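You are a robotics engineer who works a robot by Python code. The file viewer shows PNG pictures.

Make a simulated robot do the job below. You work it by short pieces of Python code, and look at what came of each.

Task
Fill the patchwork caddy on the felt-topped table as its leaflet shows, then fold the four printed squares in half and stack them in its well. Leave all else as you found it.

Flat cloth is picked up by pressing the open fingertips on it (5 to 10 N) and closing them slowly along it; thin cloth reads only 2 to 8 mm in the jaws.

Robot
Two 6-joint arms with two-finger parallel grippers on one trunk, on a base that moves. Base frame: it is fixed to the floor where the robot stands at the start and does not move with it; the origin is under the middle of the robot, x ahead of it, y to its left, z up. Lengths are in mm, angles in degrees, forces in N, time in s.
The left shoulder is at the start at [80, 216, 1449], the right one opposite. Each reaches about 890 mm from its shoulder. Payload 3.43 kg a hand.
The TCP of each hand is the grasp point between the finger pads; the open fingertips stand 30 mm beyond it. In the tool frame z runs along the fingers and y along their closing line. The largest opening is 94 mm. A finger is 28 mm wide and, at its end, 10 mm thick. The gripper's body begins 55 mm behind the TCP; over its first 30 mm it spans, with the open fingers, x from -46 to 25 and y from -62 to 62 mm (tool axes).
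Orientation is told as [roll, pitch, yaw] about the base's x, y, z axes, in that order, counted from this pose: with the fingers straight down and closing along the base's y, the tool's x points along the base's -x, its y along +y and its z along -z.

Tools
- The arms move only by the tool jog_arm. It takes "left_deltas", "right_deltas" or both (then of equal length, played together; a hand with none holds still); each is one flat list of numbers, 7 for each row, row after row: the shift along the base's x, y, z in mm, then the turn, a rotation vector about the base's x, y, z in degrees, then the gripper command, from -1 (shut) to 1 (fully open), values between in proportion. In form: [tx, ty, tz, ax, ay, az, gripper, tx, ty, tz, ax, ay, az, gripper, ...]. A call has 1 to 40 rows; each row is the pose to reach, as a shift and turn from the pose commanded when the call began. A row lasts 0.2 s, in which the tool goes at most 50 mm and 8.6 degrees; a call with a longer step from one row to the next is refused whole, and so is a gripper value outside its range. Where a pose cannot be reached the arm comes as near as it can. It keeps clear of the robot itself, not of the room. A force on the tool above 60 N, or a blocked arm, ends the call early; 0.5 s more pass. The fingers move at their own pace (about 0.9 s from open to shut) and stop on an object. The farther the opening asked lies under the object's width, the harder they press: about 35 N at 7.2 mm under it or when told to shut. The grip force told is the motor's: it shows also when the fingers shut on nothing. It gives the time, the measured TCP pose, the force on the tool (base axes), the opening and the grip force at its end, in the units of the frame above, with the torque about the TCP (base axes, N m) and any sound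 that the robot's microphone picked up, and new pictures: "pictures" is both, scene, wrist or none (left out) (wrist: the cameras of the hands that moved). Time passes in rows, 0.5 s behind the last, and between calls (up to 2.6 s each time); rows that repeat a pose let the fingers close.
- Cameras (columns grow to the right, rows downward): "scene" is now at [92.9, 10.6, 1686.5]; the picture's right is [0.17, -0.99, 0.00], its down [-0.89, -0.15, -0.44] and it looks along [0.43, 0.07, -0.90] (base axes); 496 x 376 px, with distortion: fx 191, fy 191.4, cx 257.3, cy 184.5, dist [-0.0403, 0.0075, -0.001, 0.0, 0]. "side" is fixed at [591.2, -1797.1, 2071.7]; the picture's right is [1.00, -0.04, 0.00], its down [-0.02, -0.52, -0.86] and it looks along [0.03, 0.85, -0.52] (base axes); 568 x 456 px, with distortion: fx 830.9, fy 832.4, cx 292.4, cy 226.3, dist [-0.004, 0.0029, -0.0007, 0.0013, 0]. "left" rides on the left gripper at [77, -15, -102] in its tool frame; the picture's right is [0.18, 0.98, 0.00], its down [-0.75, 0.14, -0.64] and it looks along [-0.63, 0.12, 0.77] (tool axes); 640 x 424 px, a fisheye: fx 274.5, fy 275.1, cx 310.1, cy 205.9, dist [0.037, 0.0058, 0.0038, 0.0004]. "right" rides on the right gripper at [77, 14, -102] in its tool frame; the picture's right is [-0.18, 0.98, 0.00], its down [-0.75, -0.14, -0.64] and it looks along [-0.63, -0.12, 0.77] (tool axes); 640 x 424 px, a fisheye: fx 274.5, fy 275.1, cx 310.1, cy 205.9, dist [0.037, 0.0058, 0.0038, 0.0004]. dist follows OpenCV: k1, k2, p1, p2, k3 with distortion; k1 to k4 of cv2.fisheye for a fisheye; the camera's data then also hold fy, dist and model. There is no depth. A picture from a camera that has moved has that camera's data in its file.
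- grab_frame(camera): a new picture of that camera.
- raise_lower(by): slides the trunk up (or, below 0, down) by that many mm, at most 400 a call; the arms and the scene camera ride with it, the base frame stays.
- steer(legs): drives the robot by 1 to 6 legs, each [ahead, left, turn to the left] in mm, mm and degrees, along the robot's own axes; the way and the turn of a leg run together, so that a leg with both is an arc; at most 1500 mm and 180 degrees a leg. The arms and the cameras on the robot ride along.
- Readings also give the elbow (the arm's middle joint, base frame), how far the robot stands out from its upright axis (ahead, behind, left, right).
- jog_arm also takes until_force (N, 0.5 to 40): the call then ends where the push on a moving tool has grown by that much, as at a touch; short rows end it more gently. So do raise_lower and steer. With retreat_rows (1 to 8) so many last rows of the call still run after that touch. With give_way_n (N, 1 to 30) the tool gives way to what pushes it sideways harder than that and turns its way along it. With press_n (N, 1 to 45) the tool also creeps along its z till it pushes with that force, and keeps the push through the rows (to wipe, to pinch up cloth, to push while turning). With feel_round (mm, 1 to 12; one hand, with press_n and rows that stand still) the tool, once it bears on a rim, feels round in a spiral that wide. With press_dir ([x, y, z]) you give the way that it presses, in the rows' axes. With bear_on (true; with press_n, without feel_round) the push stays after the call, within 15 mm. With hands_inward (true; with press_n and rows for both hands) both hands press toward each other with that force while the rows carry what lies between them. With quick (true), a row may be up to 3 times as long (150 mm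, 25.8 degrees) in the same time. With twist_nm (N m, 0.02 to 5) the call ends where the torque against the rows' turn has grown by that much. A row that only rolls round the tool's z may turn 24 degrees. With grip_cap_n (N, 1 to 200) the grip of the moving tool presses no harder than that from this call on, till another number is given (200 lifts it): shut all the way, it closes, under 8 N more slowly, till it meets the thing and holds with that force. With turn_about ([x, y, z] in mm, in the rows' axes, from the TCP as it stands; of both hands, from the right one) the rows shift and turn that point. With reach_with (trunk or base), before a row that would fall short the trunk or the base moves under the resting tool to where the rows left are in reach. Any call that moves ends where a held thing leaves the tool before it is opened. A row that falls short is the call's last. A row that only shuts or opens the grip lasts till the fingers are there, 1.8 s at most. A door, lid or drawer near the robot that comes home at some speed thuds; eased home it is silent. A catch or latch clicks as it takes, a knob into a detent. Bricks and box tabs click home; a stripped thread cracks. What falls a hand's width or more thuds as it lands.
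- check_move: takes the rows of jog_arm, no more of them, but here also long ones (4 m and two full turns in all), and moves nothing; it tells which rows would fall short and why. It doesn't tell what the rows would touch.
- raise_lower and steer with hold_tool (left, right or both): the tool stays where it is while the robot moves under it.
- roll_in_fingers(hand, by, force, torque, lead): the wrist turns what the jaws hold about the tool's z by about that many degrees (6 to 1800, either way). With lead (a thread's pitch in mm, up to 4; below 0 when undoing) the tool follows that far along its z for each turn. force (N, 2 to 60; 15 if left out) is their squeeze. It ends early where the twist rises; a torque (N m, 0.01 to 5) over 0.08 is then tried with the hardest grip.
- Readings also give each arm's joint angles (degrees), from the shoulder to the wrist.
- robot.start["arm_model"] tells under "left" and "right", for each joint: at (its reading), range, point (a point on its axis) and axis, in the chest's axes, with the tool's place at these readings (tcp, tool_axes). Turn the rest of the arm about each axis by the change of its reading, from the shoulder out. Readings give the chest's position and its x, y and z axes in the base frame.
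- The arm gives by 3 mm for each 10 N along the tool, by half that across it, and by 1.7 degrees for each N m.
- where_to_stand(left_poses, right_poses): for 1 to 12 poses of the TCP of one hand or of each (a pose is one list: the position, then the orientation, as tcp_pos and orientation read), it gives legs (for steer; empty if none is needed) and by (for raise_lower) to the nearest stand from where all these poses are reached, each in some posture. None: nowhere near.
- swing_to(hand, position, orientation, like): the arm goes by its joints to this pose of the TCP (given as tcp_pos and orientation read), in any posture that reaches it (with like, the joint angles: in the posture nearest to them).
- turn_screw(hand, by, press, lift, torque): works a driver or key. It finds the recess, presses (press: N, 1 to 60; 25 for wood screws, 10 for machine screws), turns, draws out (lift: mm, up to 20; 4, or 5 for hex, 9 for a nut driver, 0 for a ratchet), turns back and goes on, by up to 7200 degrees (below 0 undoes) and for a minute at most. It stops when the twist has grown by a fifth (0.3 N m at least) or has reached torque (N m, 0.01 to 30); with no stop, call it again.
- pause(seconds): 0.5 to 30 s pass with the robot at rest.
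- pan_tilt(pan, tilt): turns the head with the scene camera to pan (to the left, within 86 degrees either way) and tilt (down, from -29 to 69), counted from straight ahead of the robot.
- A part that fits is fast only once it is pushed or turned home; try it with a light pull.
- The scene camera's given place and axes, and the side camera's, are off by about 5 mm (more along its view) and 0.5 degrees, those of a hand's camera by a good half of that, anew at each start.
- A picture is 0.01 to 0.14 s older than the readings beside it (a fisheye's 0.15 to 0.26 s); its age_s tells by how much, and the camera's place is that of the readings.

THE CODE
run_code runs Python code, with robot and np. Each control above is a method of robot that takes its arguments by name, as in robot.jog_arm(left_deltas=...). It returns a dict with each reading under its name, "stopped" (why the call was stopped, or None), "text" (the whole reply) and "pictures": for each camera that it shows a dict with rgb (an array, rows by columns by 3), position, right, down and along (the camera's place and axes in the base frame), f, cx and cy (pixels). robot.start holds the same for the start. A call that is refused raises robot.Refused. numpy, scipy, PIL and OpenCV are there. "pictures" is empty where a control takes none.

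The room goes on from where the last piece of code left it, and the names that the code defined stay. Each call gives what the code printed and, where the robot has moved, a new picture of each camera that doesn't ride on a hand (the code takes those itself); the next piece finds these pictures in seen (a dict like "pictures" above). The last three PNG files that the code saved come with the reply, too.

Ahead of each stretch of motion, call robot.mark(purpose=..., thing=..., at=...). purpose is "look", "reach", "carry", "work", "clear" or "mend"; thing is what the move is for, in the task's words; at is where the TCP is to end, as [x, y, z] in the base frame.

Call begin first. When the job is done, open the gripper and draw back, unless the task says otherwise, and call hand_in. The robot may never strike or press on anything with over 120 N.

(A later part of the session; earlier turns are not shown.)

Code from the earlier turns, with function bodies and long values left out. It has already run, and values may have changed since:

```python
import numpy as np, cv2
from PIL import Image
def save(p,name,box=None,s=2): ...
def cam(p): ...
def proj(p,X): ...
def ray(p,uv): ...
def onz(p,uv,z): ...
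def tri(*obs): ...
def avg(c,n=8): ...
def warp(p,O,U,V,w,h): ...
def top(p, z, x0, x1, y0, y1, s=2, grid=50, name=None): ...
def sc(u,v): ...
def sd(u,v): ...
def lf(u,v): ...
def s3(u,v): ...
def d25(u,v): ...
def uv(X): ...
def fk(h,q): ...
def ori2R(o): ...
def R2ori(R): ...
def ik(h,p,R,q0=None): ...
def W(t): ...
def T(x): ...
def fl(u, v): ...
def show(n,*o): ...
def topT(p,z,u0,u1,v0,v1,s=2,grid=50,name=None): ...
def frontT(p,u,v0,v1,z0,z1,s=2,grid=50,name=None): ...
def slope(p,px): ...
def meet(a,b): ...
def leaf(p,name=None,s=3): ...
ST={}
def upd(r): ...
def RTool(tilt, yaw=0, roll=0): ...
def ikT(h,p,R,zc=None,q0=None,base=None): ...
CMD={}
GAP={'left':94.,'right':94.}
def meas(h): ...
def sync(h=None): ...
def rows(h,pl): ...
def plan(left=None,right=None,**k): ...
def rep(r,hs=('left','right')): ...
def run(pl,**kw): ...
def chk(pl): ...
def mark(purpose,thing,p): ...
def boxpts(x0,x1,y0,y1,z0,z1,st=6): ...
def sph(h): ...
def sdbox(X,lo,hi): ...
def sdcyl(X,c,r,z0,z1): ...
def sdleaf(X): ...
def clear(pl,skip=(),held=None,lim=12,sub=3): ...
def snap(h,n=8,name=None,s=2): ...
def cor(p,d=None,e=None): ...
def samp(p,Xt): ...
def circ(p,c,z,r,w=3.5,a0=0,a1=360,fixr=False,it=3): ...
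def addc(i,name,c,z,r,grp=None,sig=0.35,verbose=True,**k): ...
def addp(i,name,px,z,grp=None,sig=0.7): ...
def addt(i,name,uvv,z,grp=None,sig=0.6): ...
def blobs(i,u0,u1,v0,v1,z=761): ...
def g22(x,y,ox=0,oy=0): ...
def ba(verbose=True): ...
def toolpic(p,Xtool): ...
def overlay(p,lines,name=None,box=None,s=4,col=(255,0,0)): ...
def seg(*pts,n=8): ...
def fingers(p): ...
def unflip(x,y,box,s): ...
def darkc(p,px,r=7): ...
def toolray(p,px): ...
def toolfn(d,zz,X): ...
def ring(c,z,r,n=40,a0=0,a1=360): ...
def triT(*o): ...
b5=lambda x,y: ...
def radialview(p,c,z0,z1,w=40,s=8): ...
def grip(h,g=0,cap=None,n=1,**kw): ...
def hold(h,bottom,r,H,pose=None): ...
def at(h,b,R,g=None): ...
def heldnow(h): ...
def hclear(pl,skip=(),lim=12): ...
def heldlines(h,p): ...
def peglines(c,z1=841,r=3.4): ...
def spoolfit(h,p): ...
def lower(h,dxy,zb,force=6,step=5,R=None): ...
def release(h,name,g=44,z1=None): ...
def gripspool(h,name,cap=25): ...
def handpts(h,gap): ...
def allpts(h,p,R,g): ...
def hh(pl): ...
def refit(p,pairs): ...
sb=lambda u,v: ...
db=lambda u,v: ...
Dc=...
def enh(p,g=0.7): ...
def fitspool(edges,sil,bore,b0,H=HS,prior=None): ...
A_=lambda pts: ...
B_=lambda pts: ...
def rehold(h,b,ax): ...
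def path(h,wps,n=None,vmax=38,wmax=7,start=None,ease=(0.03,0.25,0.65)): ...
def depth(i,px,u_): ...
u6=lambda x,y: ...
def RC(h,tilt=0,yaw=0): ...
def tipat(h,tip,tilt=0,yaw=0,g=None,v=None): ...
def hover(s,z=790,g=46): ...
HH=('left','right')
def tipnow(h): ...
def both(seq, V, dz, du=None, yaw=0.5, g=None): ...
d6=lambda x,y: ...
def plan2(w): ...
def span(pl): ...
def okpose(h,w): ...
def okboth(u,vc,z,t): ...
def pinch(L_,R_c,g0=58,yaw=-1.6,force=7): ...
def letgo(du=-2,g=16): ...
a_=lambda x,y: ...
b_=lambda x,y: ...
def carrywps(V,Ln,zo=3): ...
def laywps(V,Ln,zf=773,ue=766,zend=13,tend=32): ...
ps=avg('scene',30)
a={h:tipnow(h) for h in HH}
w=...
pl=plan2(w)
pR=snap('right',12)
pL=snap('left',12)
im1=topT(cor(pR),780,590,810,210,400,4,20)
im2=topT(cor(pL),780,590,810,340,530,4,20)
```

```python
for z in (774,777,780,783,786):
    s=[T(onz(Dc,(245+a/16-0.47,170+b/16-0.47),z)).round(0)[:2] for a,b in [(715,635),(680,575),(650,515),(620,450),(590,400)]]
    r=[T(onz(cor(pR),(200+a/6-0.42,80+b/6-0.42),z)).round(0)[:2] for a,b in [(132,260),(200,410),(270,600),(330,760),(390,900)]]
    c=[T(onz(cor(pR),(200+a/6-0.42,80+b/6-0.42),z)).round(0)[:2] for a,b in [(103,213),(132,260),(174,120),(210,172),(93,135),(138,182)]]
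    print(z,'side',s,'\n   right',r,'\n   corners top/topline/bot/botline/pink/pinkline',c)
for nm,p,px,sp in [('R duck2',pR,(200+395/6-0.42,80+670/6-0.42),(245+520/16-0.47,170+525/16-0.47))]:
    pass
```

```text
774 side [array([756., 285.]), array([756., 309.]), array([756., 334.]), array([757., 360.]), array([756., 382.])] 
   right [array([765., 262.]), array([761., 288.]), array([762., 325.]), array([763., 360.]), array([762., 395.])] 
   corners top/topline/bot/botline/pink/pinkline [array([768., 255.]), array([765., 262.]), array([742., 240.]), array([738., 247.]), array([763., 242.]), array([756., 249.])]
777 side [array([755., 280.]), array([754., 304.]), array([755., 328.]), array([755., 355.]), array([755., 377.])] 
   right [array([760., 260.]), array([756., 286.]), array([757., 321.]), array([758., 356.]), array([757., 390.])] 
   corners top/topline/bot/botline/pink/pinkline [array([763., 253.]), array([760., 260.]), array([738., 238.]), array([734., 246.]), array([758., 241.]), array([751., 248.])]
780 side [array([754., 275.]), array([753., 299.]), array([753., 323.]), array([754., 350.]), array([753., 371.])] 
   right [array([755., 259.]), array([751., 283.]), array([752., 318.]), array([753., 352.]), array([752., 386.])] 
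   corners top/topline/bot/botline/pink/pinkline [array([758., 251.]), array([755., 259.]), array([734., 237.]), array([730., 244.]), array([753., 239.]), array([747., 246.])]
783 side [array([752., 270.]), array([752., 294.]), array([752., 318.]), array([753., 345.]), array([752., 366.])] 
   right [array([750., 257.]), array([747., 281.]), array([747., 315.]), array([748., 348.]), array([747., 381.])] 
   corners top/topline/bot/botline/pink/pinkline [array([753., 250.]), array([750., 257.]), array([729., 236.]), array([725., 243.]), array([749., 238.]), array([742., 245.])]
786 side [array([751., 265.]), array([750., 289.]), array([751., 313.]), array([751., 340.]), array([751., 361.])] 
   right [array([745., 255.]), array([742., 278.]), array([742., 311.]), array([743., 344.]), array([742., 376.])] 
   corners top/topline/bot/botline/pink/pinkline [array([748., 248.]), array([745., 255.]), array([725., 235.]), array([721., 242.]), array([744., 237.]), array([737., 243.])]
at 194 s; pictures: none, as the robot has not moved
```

```python
h='right'
P_,R_=CMD[h]; z=R_[:,2]; a=P_+[1,0,0.5]; g=14
first=[(a,R_,g),(a,R_,g),(a-z*3,R_,g),(a-z*11,R_,g),(a-z*22,R_,g)]
keep=CMD[h]; kg=GAP[h]
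CMD[h]=(first[-1][0],R_); GAP[h]=g
rest=plan(right=[tipat(h,(642,268,834),28,0.5,8,16),tipat(h,(682,268,824),16,0.5,2,20),tipat(h,(706,268,797),10,0.5,0,16)])
CMD[h]=keep; GAP[h]=kg
pl={'right':first+rest['right']}
clear(pl,lim=30,skip=('table','floor')); chk(pl)
for x in pl['right']: print((x[0]+30*x[1][:,2]).round(0),round(x[2]))
```

```text
right 14 rows; near: {('finger', 'front'): (3.6, 0)}
every row is in reach
[646. 268. 802.] 14
[646. 268. 802.] 14
[644. 268. 804.] 14
[639. 268. 810.] 14
[633. 268. 819.] 14
[635. 268. 827.] 12
[643. 268. 834.] 8
[658. 268. 831.] 5
[676. 268. 826.] 3
[689. 268. 820.] 2
[699. 268. 809.] 1
[704. 268. 801.] 0
[706. 268. 797.] 0
[706. 268. 797.] 0
at 194 s; pictures: scene, side
```

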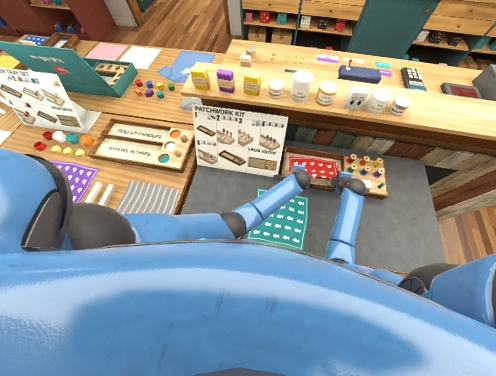

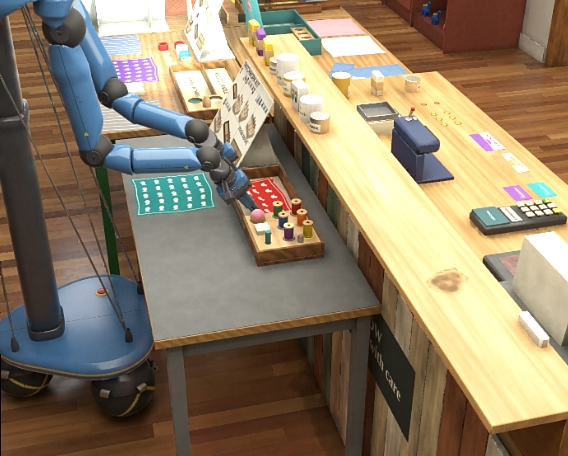

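```python
CMD[h]=(first[-1][0],R_); GAP[h]=g
rest=plan(right=[tipat(h,(645,268,835),28,0.5,g,16),tipat(h,(692,268,824),17,0.5,g,22),tipat(h,(722,268,797),12,0.5,g,18)])
CMD[h]=keep; GAP[h]=kg
pl={'right':first+rest['right']}
test={'right':pl['right']+[tipat(h,(722,268,779),12,0.5,g),tipat(h,(700,261,779),12,0.5,g)]}
clear(test,lim=40,skip=('table','floor')); hh(test); chk(test)
```

```text
right 16 rows; near: {('finger', 'deck'): (24.8, 15), ('finger', 'front'): (3.6, 0), ('body', 'pin'): (24.0, 15), ('body', 'green'): (26.2, 15), ('finger', 'back'): (39.6, 14), ('body', 'red'): (33.2, 15), ('finger', 'green'): (34.8, 15)}
hand-hand (np.float64(102.6), 0)
every row is in reach
at 194 s; pictures: scene, side
```

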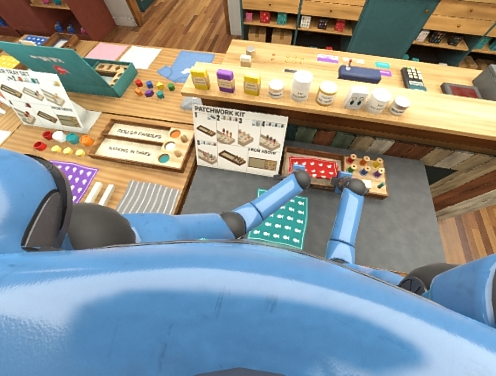

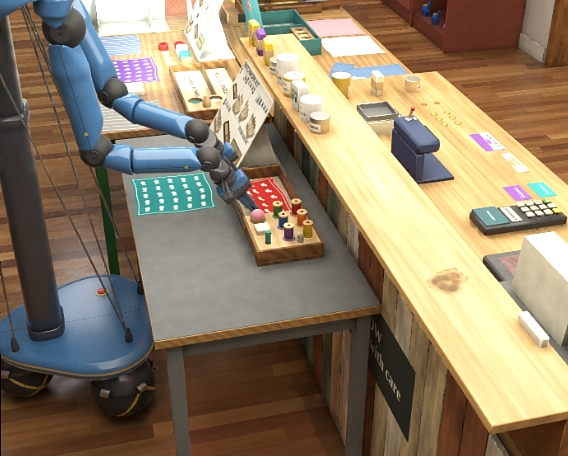

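```python
mark('reach','top layer of the red square',pl['right'][-1][0])
run(pl)
pR=snap('right',6); pR=snap('right',12); pL=snap('left',12)
im1=topT(cor(pR),779,590,810,210,400,4,20)
im2=topT(cor(pL),779,590,810,340,530,4,20)
Image.fromarray(np.hstack([im2,im1])).save('t.png')
save(avg('side',20),'a.png',(235,165,305,225),14)
save(pR,'R.png',(190,60,450,270),5)
```

```text
t 197.0 stopped None
  right T [716.  267.3 826.5] err [ 0.2 -0.7  0.2] [ 0.2  0.  -0.1] F [-2.  -1.   1.2] gap 14.0 gf 0.0
   ["right joints allow a turn about the tool's z of: [270.0, -70.0]"]
pic 99 right
pic 100 right
pic 101 left
at 197 s; pictures: scene, side, t.png, a.png, R.png
```

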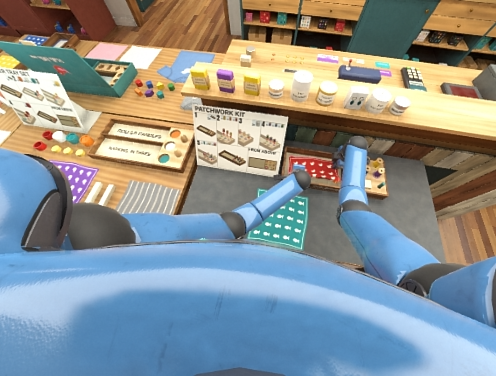

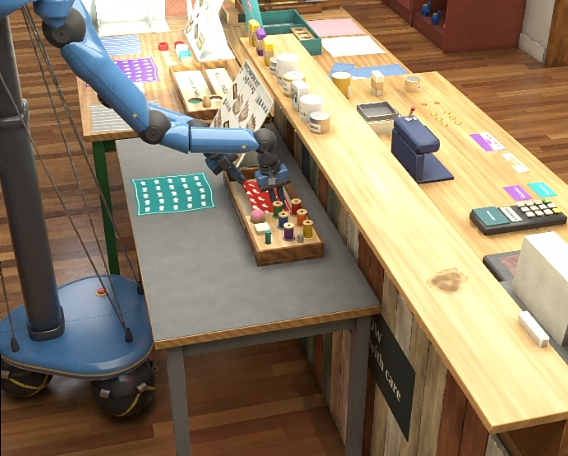

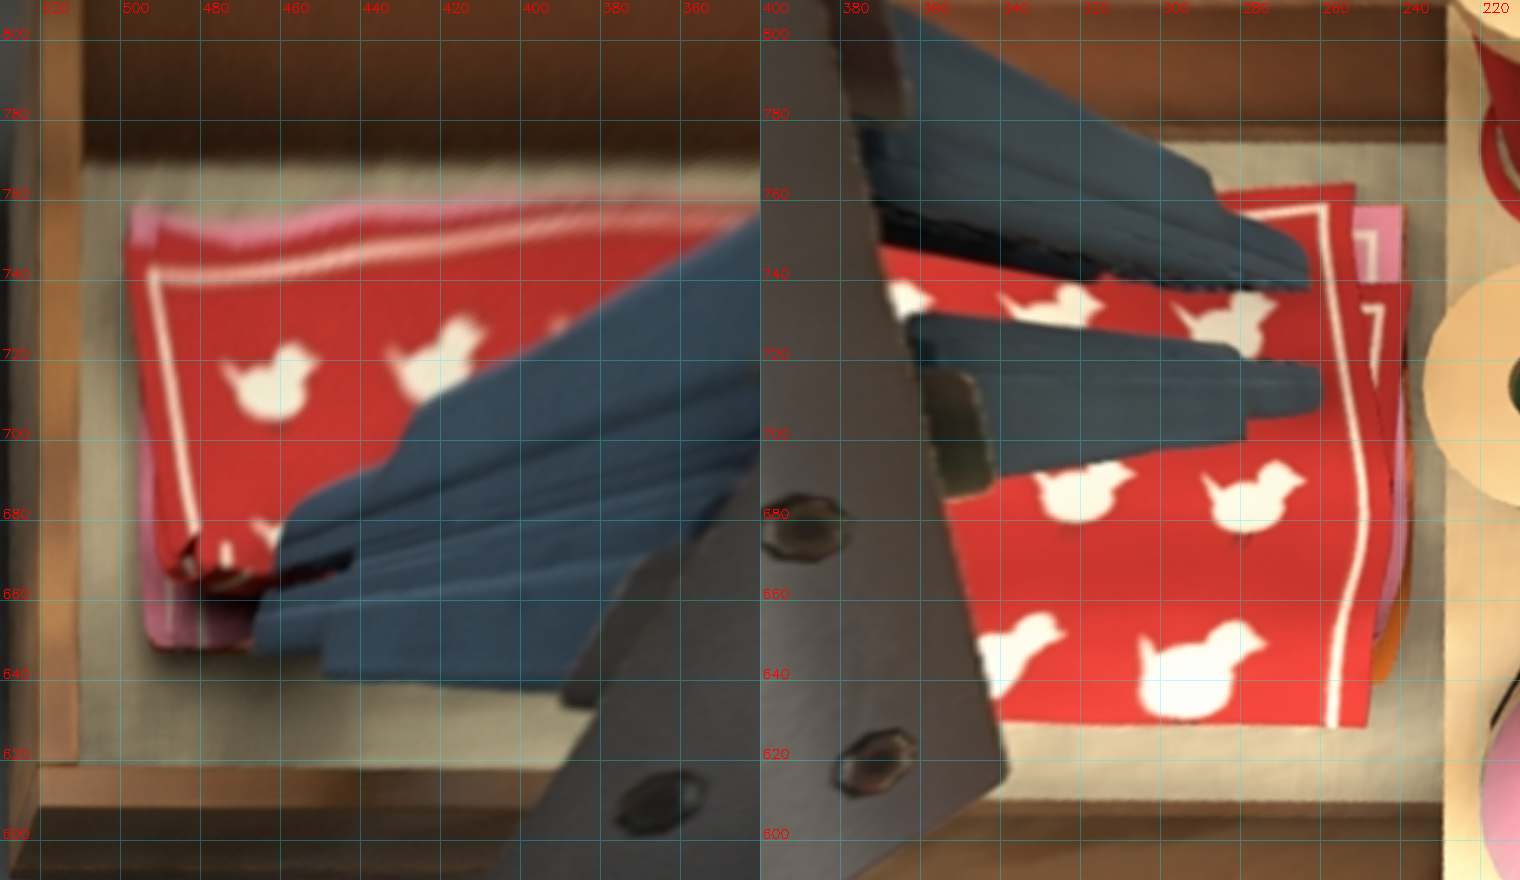

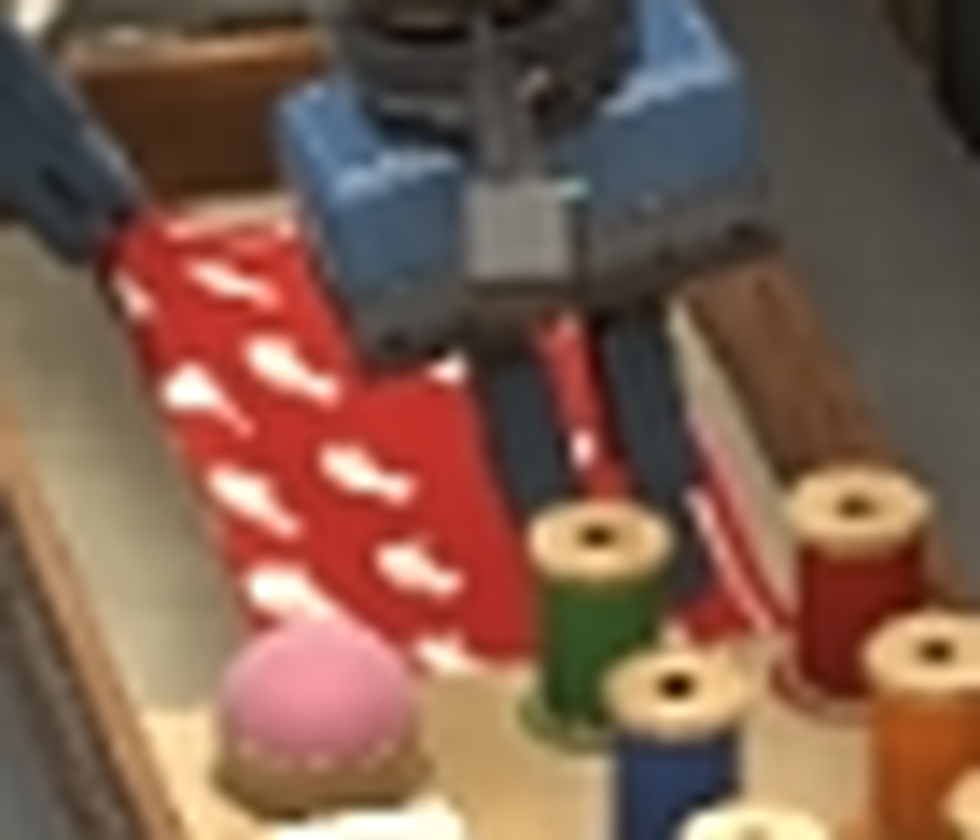

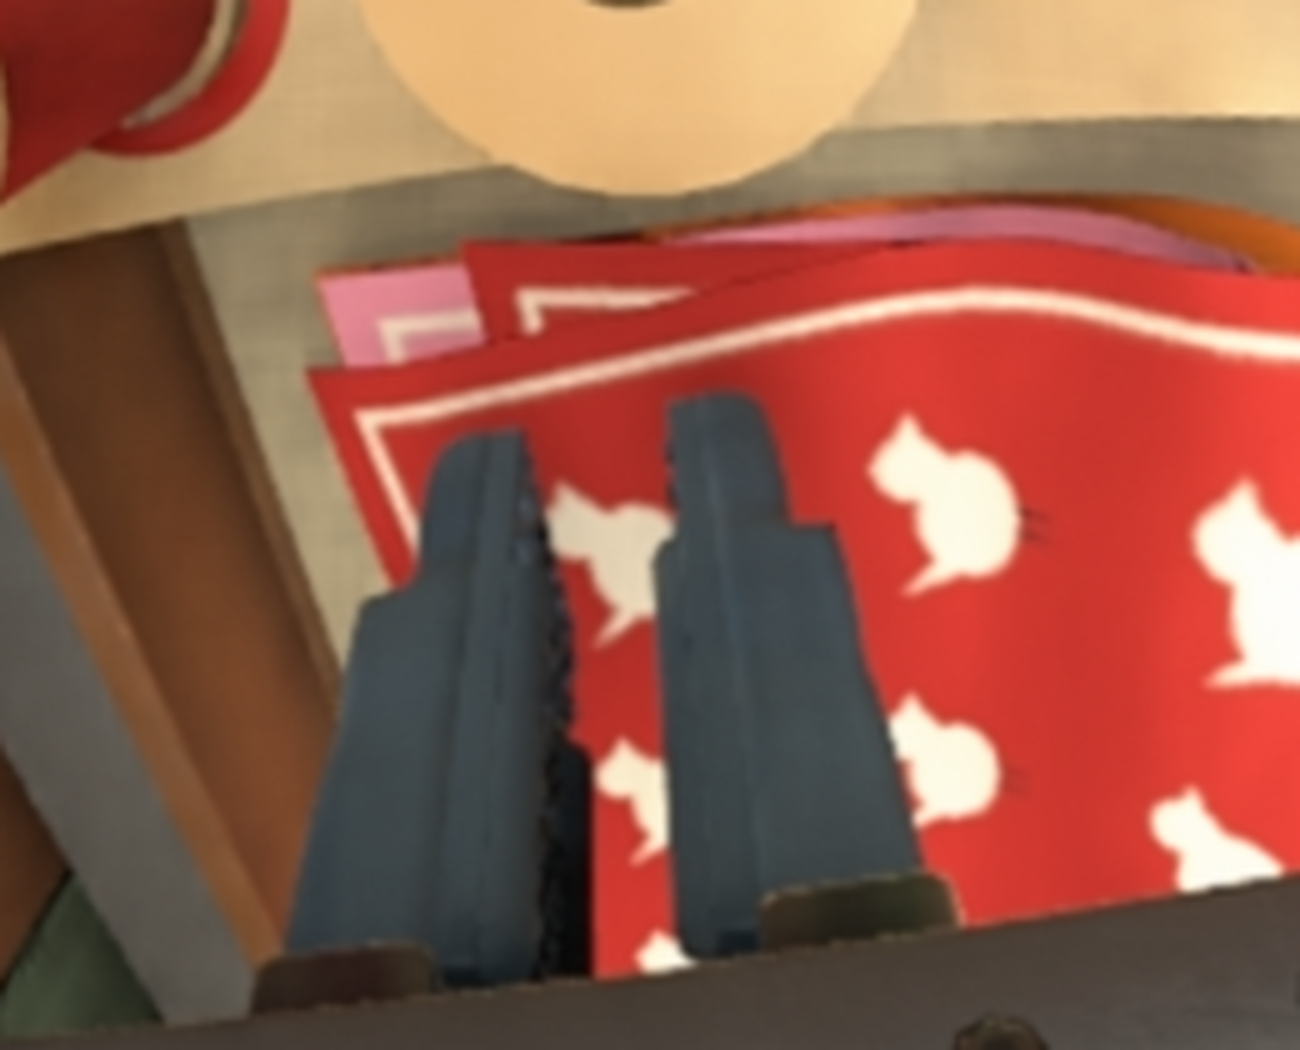

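```python
def A(a,b): return (200+a/6-0.42,80+b/6-0.42)
def B(a,b): return (190+a/5-0.4,60+b/5-0.4)
for nm,a,b in [('top corner',(103,213),(308,369)),('top line',(132,260),(366,417)),('bot corner',(174,120),(462,241)),('bot line',(210,172),(524,294)),('pink',(93,135),(320,279)),('pinkline',(138,182),(387,327)),('beak1',(266,346),(562,486)),('tail1',(320,506),(600,642)),('beak2',(463,347),(908,413))]:
    print(nm,triT((97,A(*a)),(100,B(*b))))
print(ST['right_force'], meas('right')[0]+30*meas('right')[1][:,2])
```

```text
top corner (array([766.1, 253.6, 775. ]), [0.4, 0.4])
top line (array([758.5, 259.9, 777.7]), [0.1, 0.1])
bot corner (array([740.7, 238.9, 775.1]), [0.3, 0.3])
bot line (array([733.9, 245.7, 776.9]), [0.2, 0.2])
pink (array([760. , 240.8, 775.9]), [0.2, 0.2])
pinkline (array([752.9, 248.3, 775.9]), [0.0, 0.0])
beak1 (array([734.7, 272.5, 776.7]), [0.1, 0.1])
tail1 (array([734.4, 298.4, 776.9]), [0.3, 0.3])
beak2 (array([689.5, 263.5, 781.4]), [1.1, 1.1])
[-1.7, -1.4, 1.2] [722.2 267.4 797.2]
at 197 s; pictures: none, as the robot has not moved
```

```python
pl=plan(right=[tipat(h,(722,269,782),12,0.5,g,9),tipat(h,(720,268.5,779),12,0.5,g,4),tipat(h,(710,265,779),12,0.5,g,4)])
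for x in pl['right']: print((x[0]+30*x[1][:,2]).round(1),round(x[2]))
mark('work','top layer of the red square',pl['right'][-1][0])
run(pl)
def look(name='t.png'):
    global pR,pL
    pR=snap('right',6); pR=snap('right',12); pL=snap('left',12)
    im1=topT(cor(pR),777,590,810,210,400,4,20)
    im2=topT(cor(pL),777,590,810,340,530,4,20)
    Image.fromarray(np.hstack([im2,im1])).save(name)
look()
save(pR,'R.png',(190,60,450,270),5)
```

```text
[722.  268.5 791.3] 14
[722.  269.  783.2] 14
[720.5 268.6 779.2] 14
[717.6 267.8 779. ] 14
[714.1 266.5 779. ] 14
[711.3 265.5 779. ] 14
[710.1 265.1 779. ] 14
[710. 265. 779.] 14
t 199.0 stopped None
  right T [704.7 264.9 809.1] err [ 1.  -0.1  0.8] [ 0.2 -0.1 -0.1] F [-0.8 -0.   2.7] gap 13.8 gf 0.0
   ["right joints allow a turn about the tool's z of: [270.0, -70.0]"]
pic 102 right
pic 103 right
pic 104 left
at 199 s; pictures: scene, side, t.png, R.png
```

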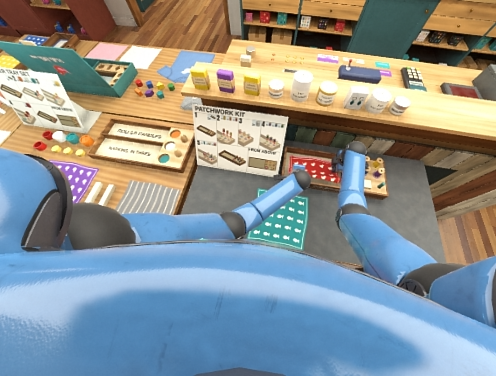

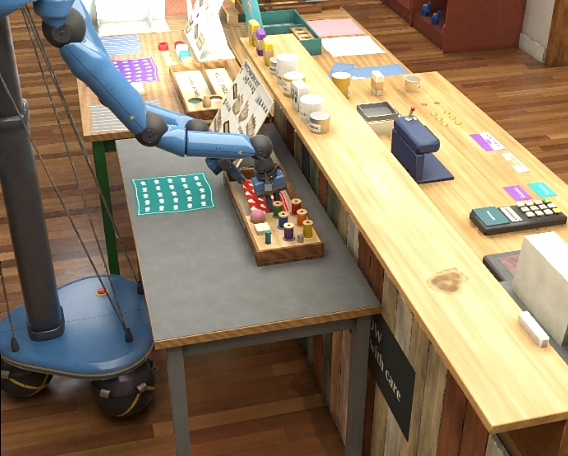

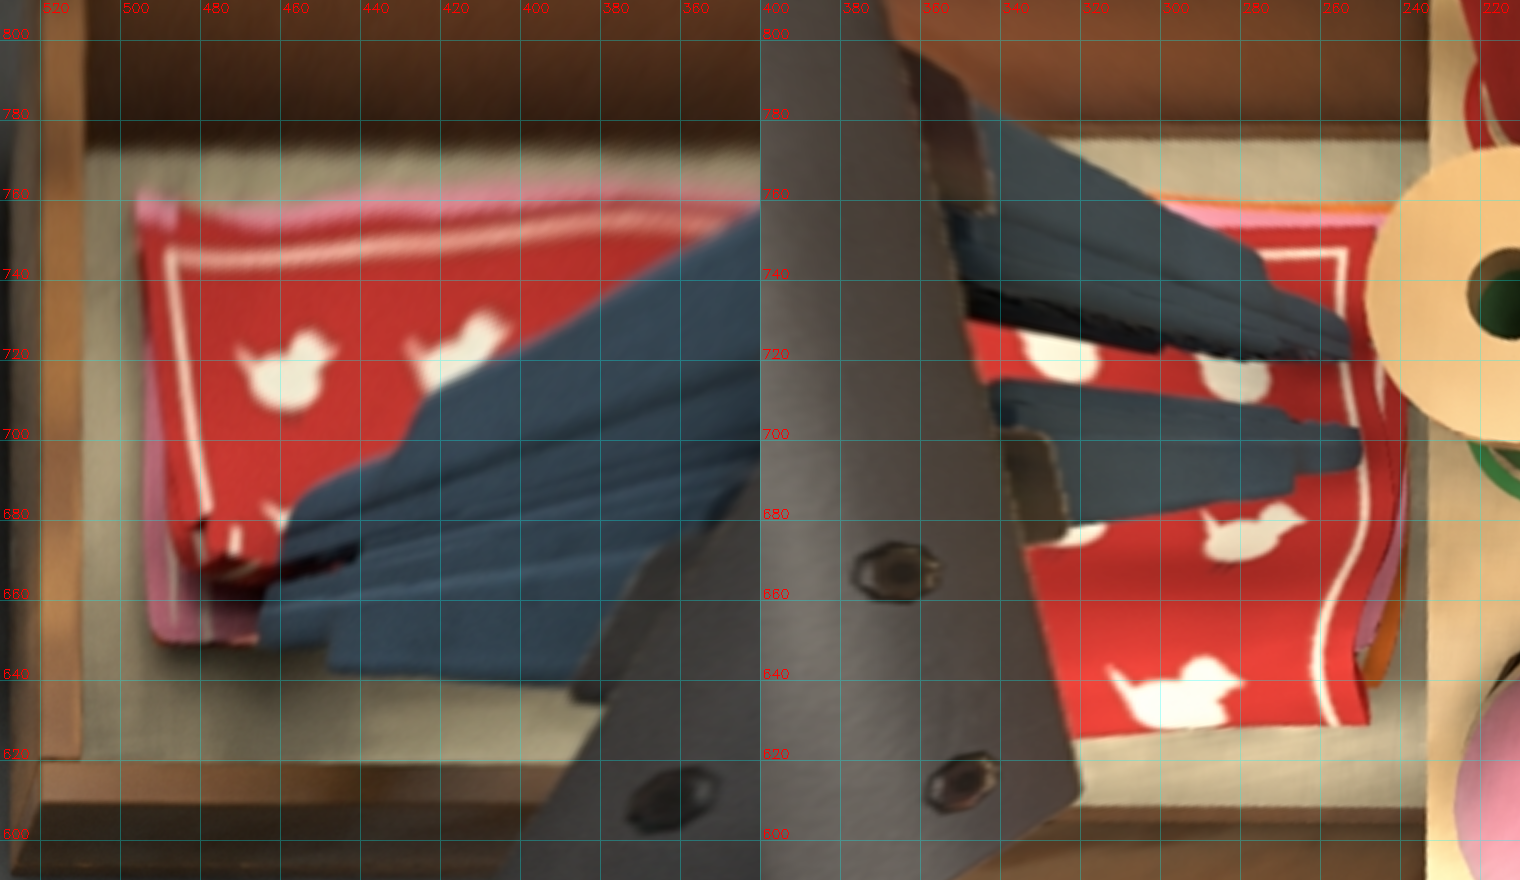

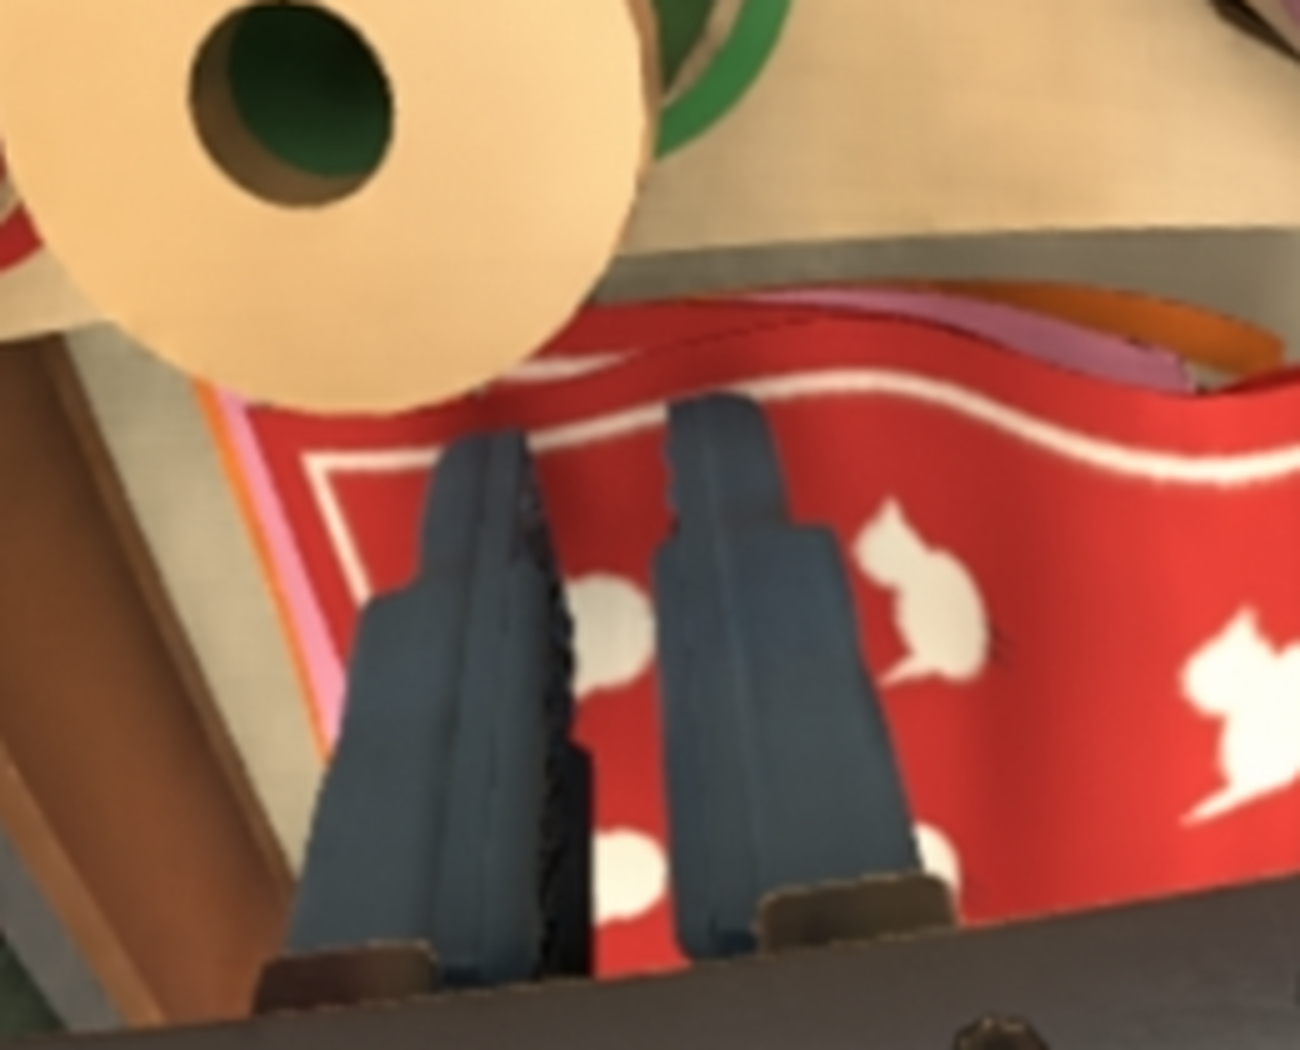

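```python
pl=plan(right=[tipat(h,(700.5,262.5,779),12,0.5,g,4)])
p2=[tipat(h,(700.5,262.5,z_),12,0.5,g) for z_ in (783,791,801,808)]
pl={'right':pl['right']+p2}
for x in pl['right']: print((x[0]+30*x[1][:,2]).round(1),round(x[2]))
mark('work','top layer of the red square',pl['right'][-1][0])
run(pl)
look()
save(pR,'R.png',(190,60,450,270),5)
save(avg('side',20),'a.png',(235,165,305,225),14)
```

```text
[708.6 264.6 779. ] 14
[705.8 263.9 779. ] 14
[703.1 263.2 779. ] 14
[701.3 262.7 779. ] 14
[700.6 262.5 779. ] 14
[700.5 262.5 779. ] 14
[700.5 262.5 783. ] 14
[700.5 262.5 791. ] 14
[700.5 262.5 801. ] 14
[700.5 262.5 808. ] 14
t 201.3 stopped None
  right T [695.2 261.7 837.8] err [ 0.9 -0.8  0.5] [ 0.2  0.  -0.1] F [-2.6 -0.9 -0.6] gap 14.0 gf 0.1
   ["right joints allow a turn about the tool's z of: [270.0, -70.0]"]
pic 105 right
pic 106 right
pic 107 left
at 201 s; pictures: scene, side, t.png, R.png, a.png
```

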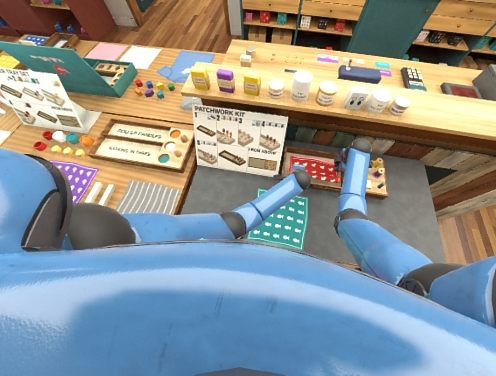

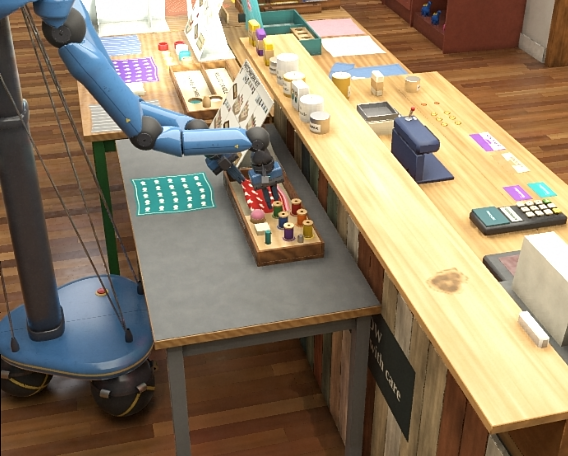

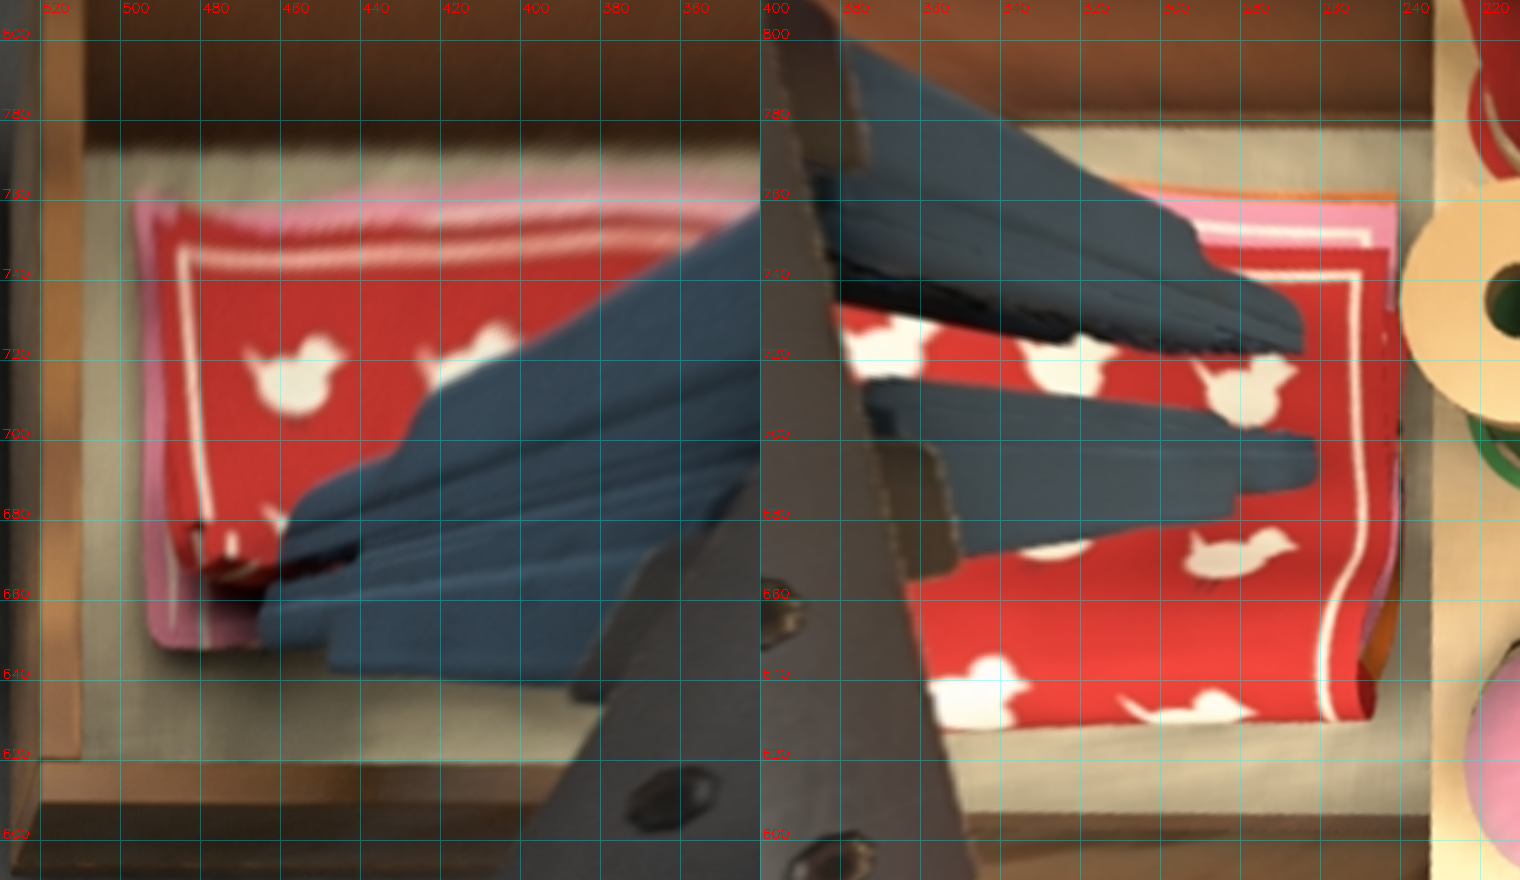

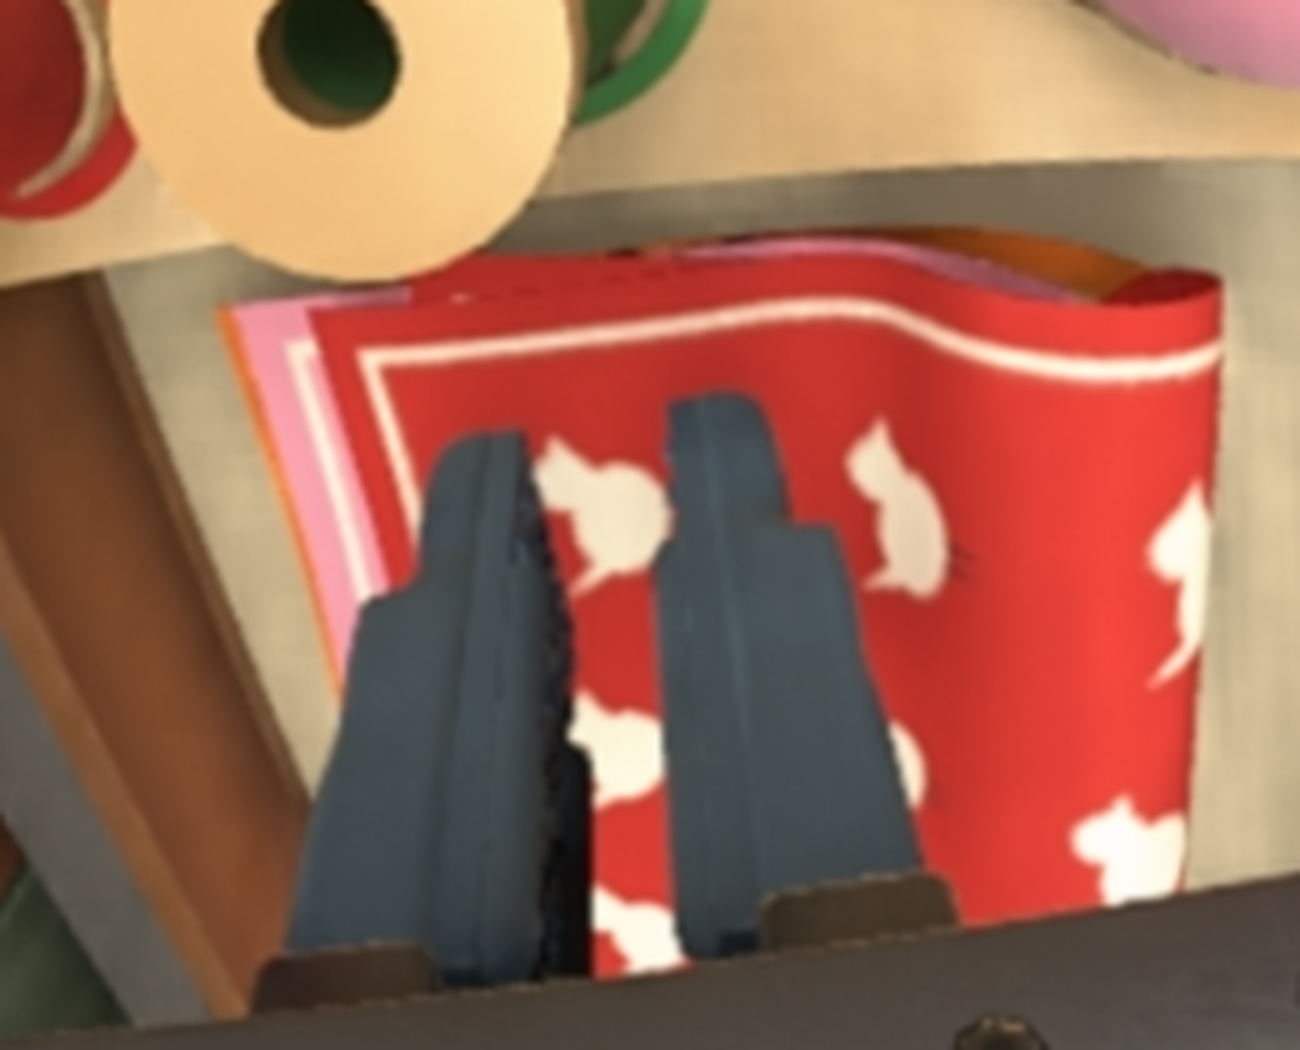

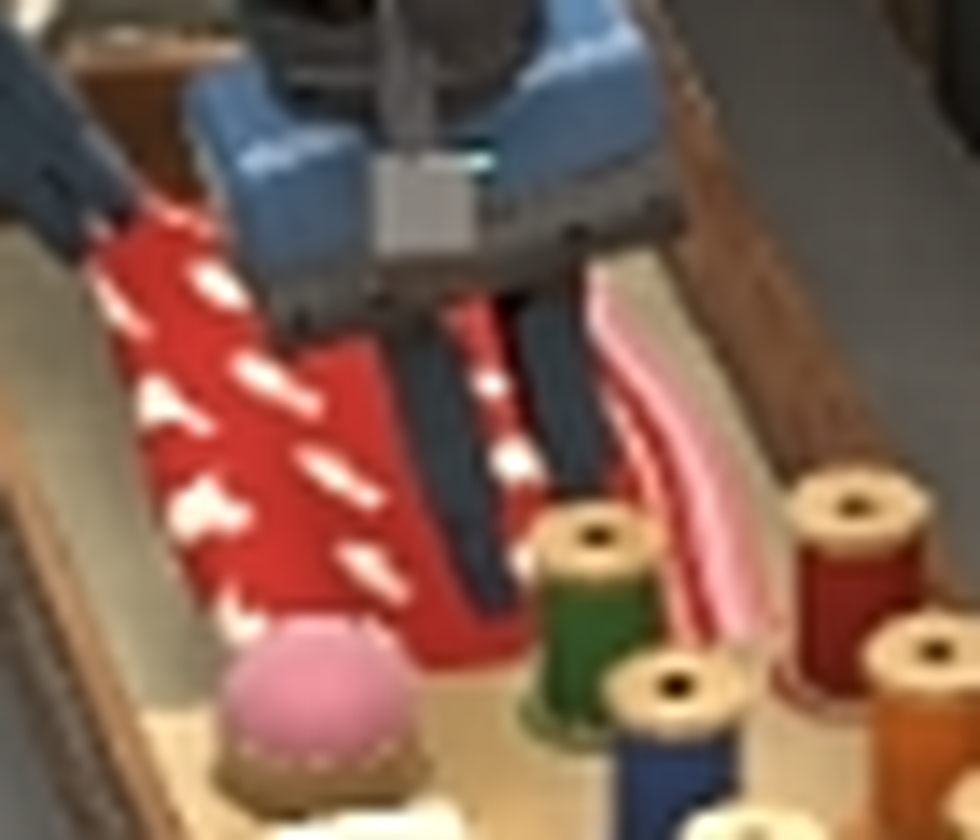

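```python
lg=letgo(du=1,g=14)['left']
endL=lg[-1]
tipL=endL[0]+30*endL[1][:,2]; print(tipL)
rp=path('right',[tipat('right',(690,264,838),15,0.5,16),tipat('right',(650,268,866),24,0.5,20),tipat('right',(596,270,872),30,0.5,28)],n=len(lg))
pl={'left':lg,'right':rp}
print(len(lg),len(rp))
for x in rp: print((x[0]+30*x[1][:,2]).round(1),round(x[2]))
clear(pl,lim=25,skip=('table','floor')); hh(pl); chk(pl)
```

```text
[596.5 462.6 870.1]
9 9
[698.  262.9 819.6] 15
[689.6 264.  838.6] 16
[675.3 265.8 853.4] 18
[656.3 267.6 864.2] 19
[637.  268.7 868.3] 22
[616.5 269.5 870.9] 25
[602.3 269.9 871.8] 27
[596.7 270.  872. ] 28
[596. 270. 872.] 28
left 9 rows; near: {('finger', 'front'): (3.9, 0)}
right 9 rows; near: {}
hand-hand (np.float64(100.7), 7)
every row is in reach
at 201 s; pictures: scene, side
```

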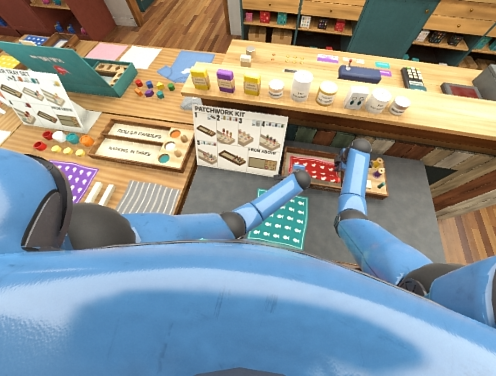

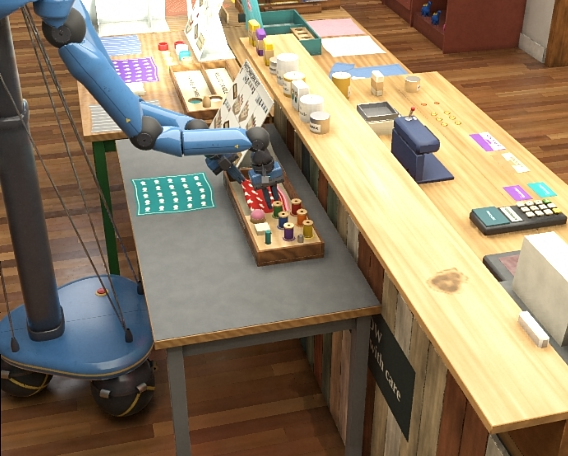

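```python
mark('clear','red printed square',pl['left'][-1][0])
run(pl)
pR=snap('right',6); pR=snap('right',12); pL=snap('left',12)
im1=topT(cor(pR),780,590,800,210,530,2.3,20)
im2=topT(cor(pL),780,590,800,210,530,2.3,20)
Image.fromarray(np.hstack([im2,im1])).save('t.png')
save(avg('side',20),'a.png',(225,160,315,235),12)
save(avg('scene',20),'s.png',(275,140,355,190),14)
```

```text
t 203.5 stopped None
  left T [578.4 462.5 894.3] err [-0.4 -0.1 -0. ] [-0.   0.1 -0.3] F [1.1 0.9 0.2] gap 27.8 gf 0.1
  right T [582.  269.5 897.6] err [ 1.  -0.5 -0.4] [ 0.2  0.2 -0. ] F [-0.7  1.3  1. ] gap 28.0 gf 0.0
   ["left joints allow a turn about the tool's z of: [130.0, -210.0]", "right joints allow a turn about the tool's z of: [270.0, -60.0]"]
pic 108 right
pic 109 right
pic 110 left
at 203 s; pictures: scene, side, t.png, a.png, s.png
```

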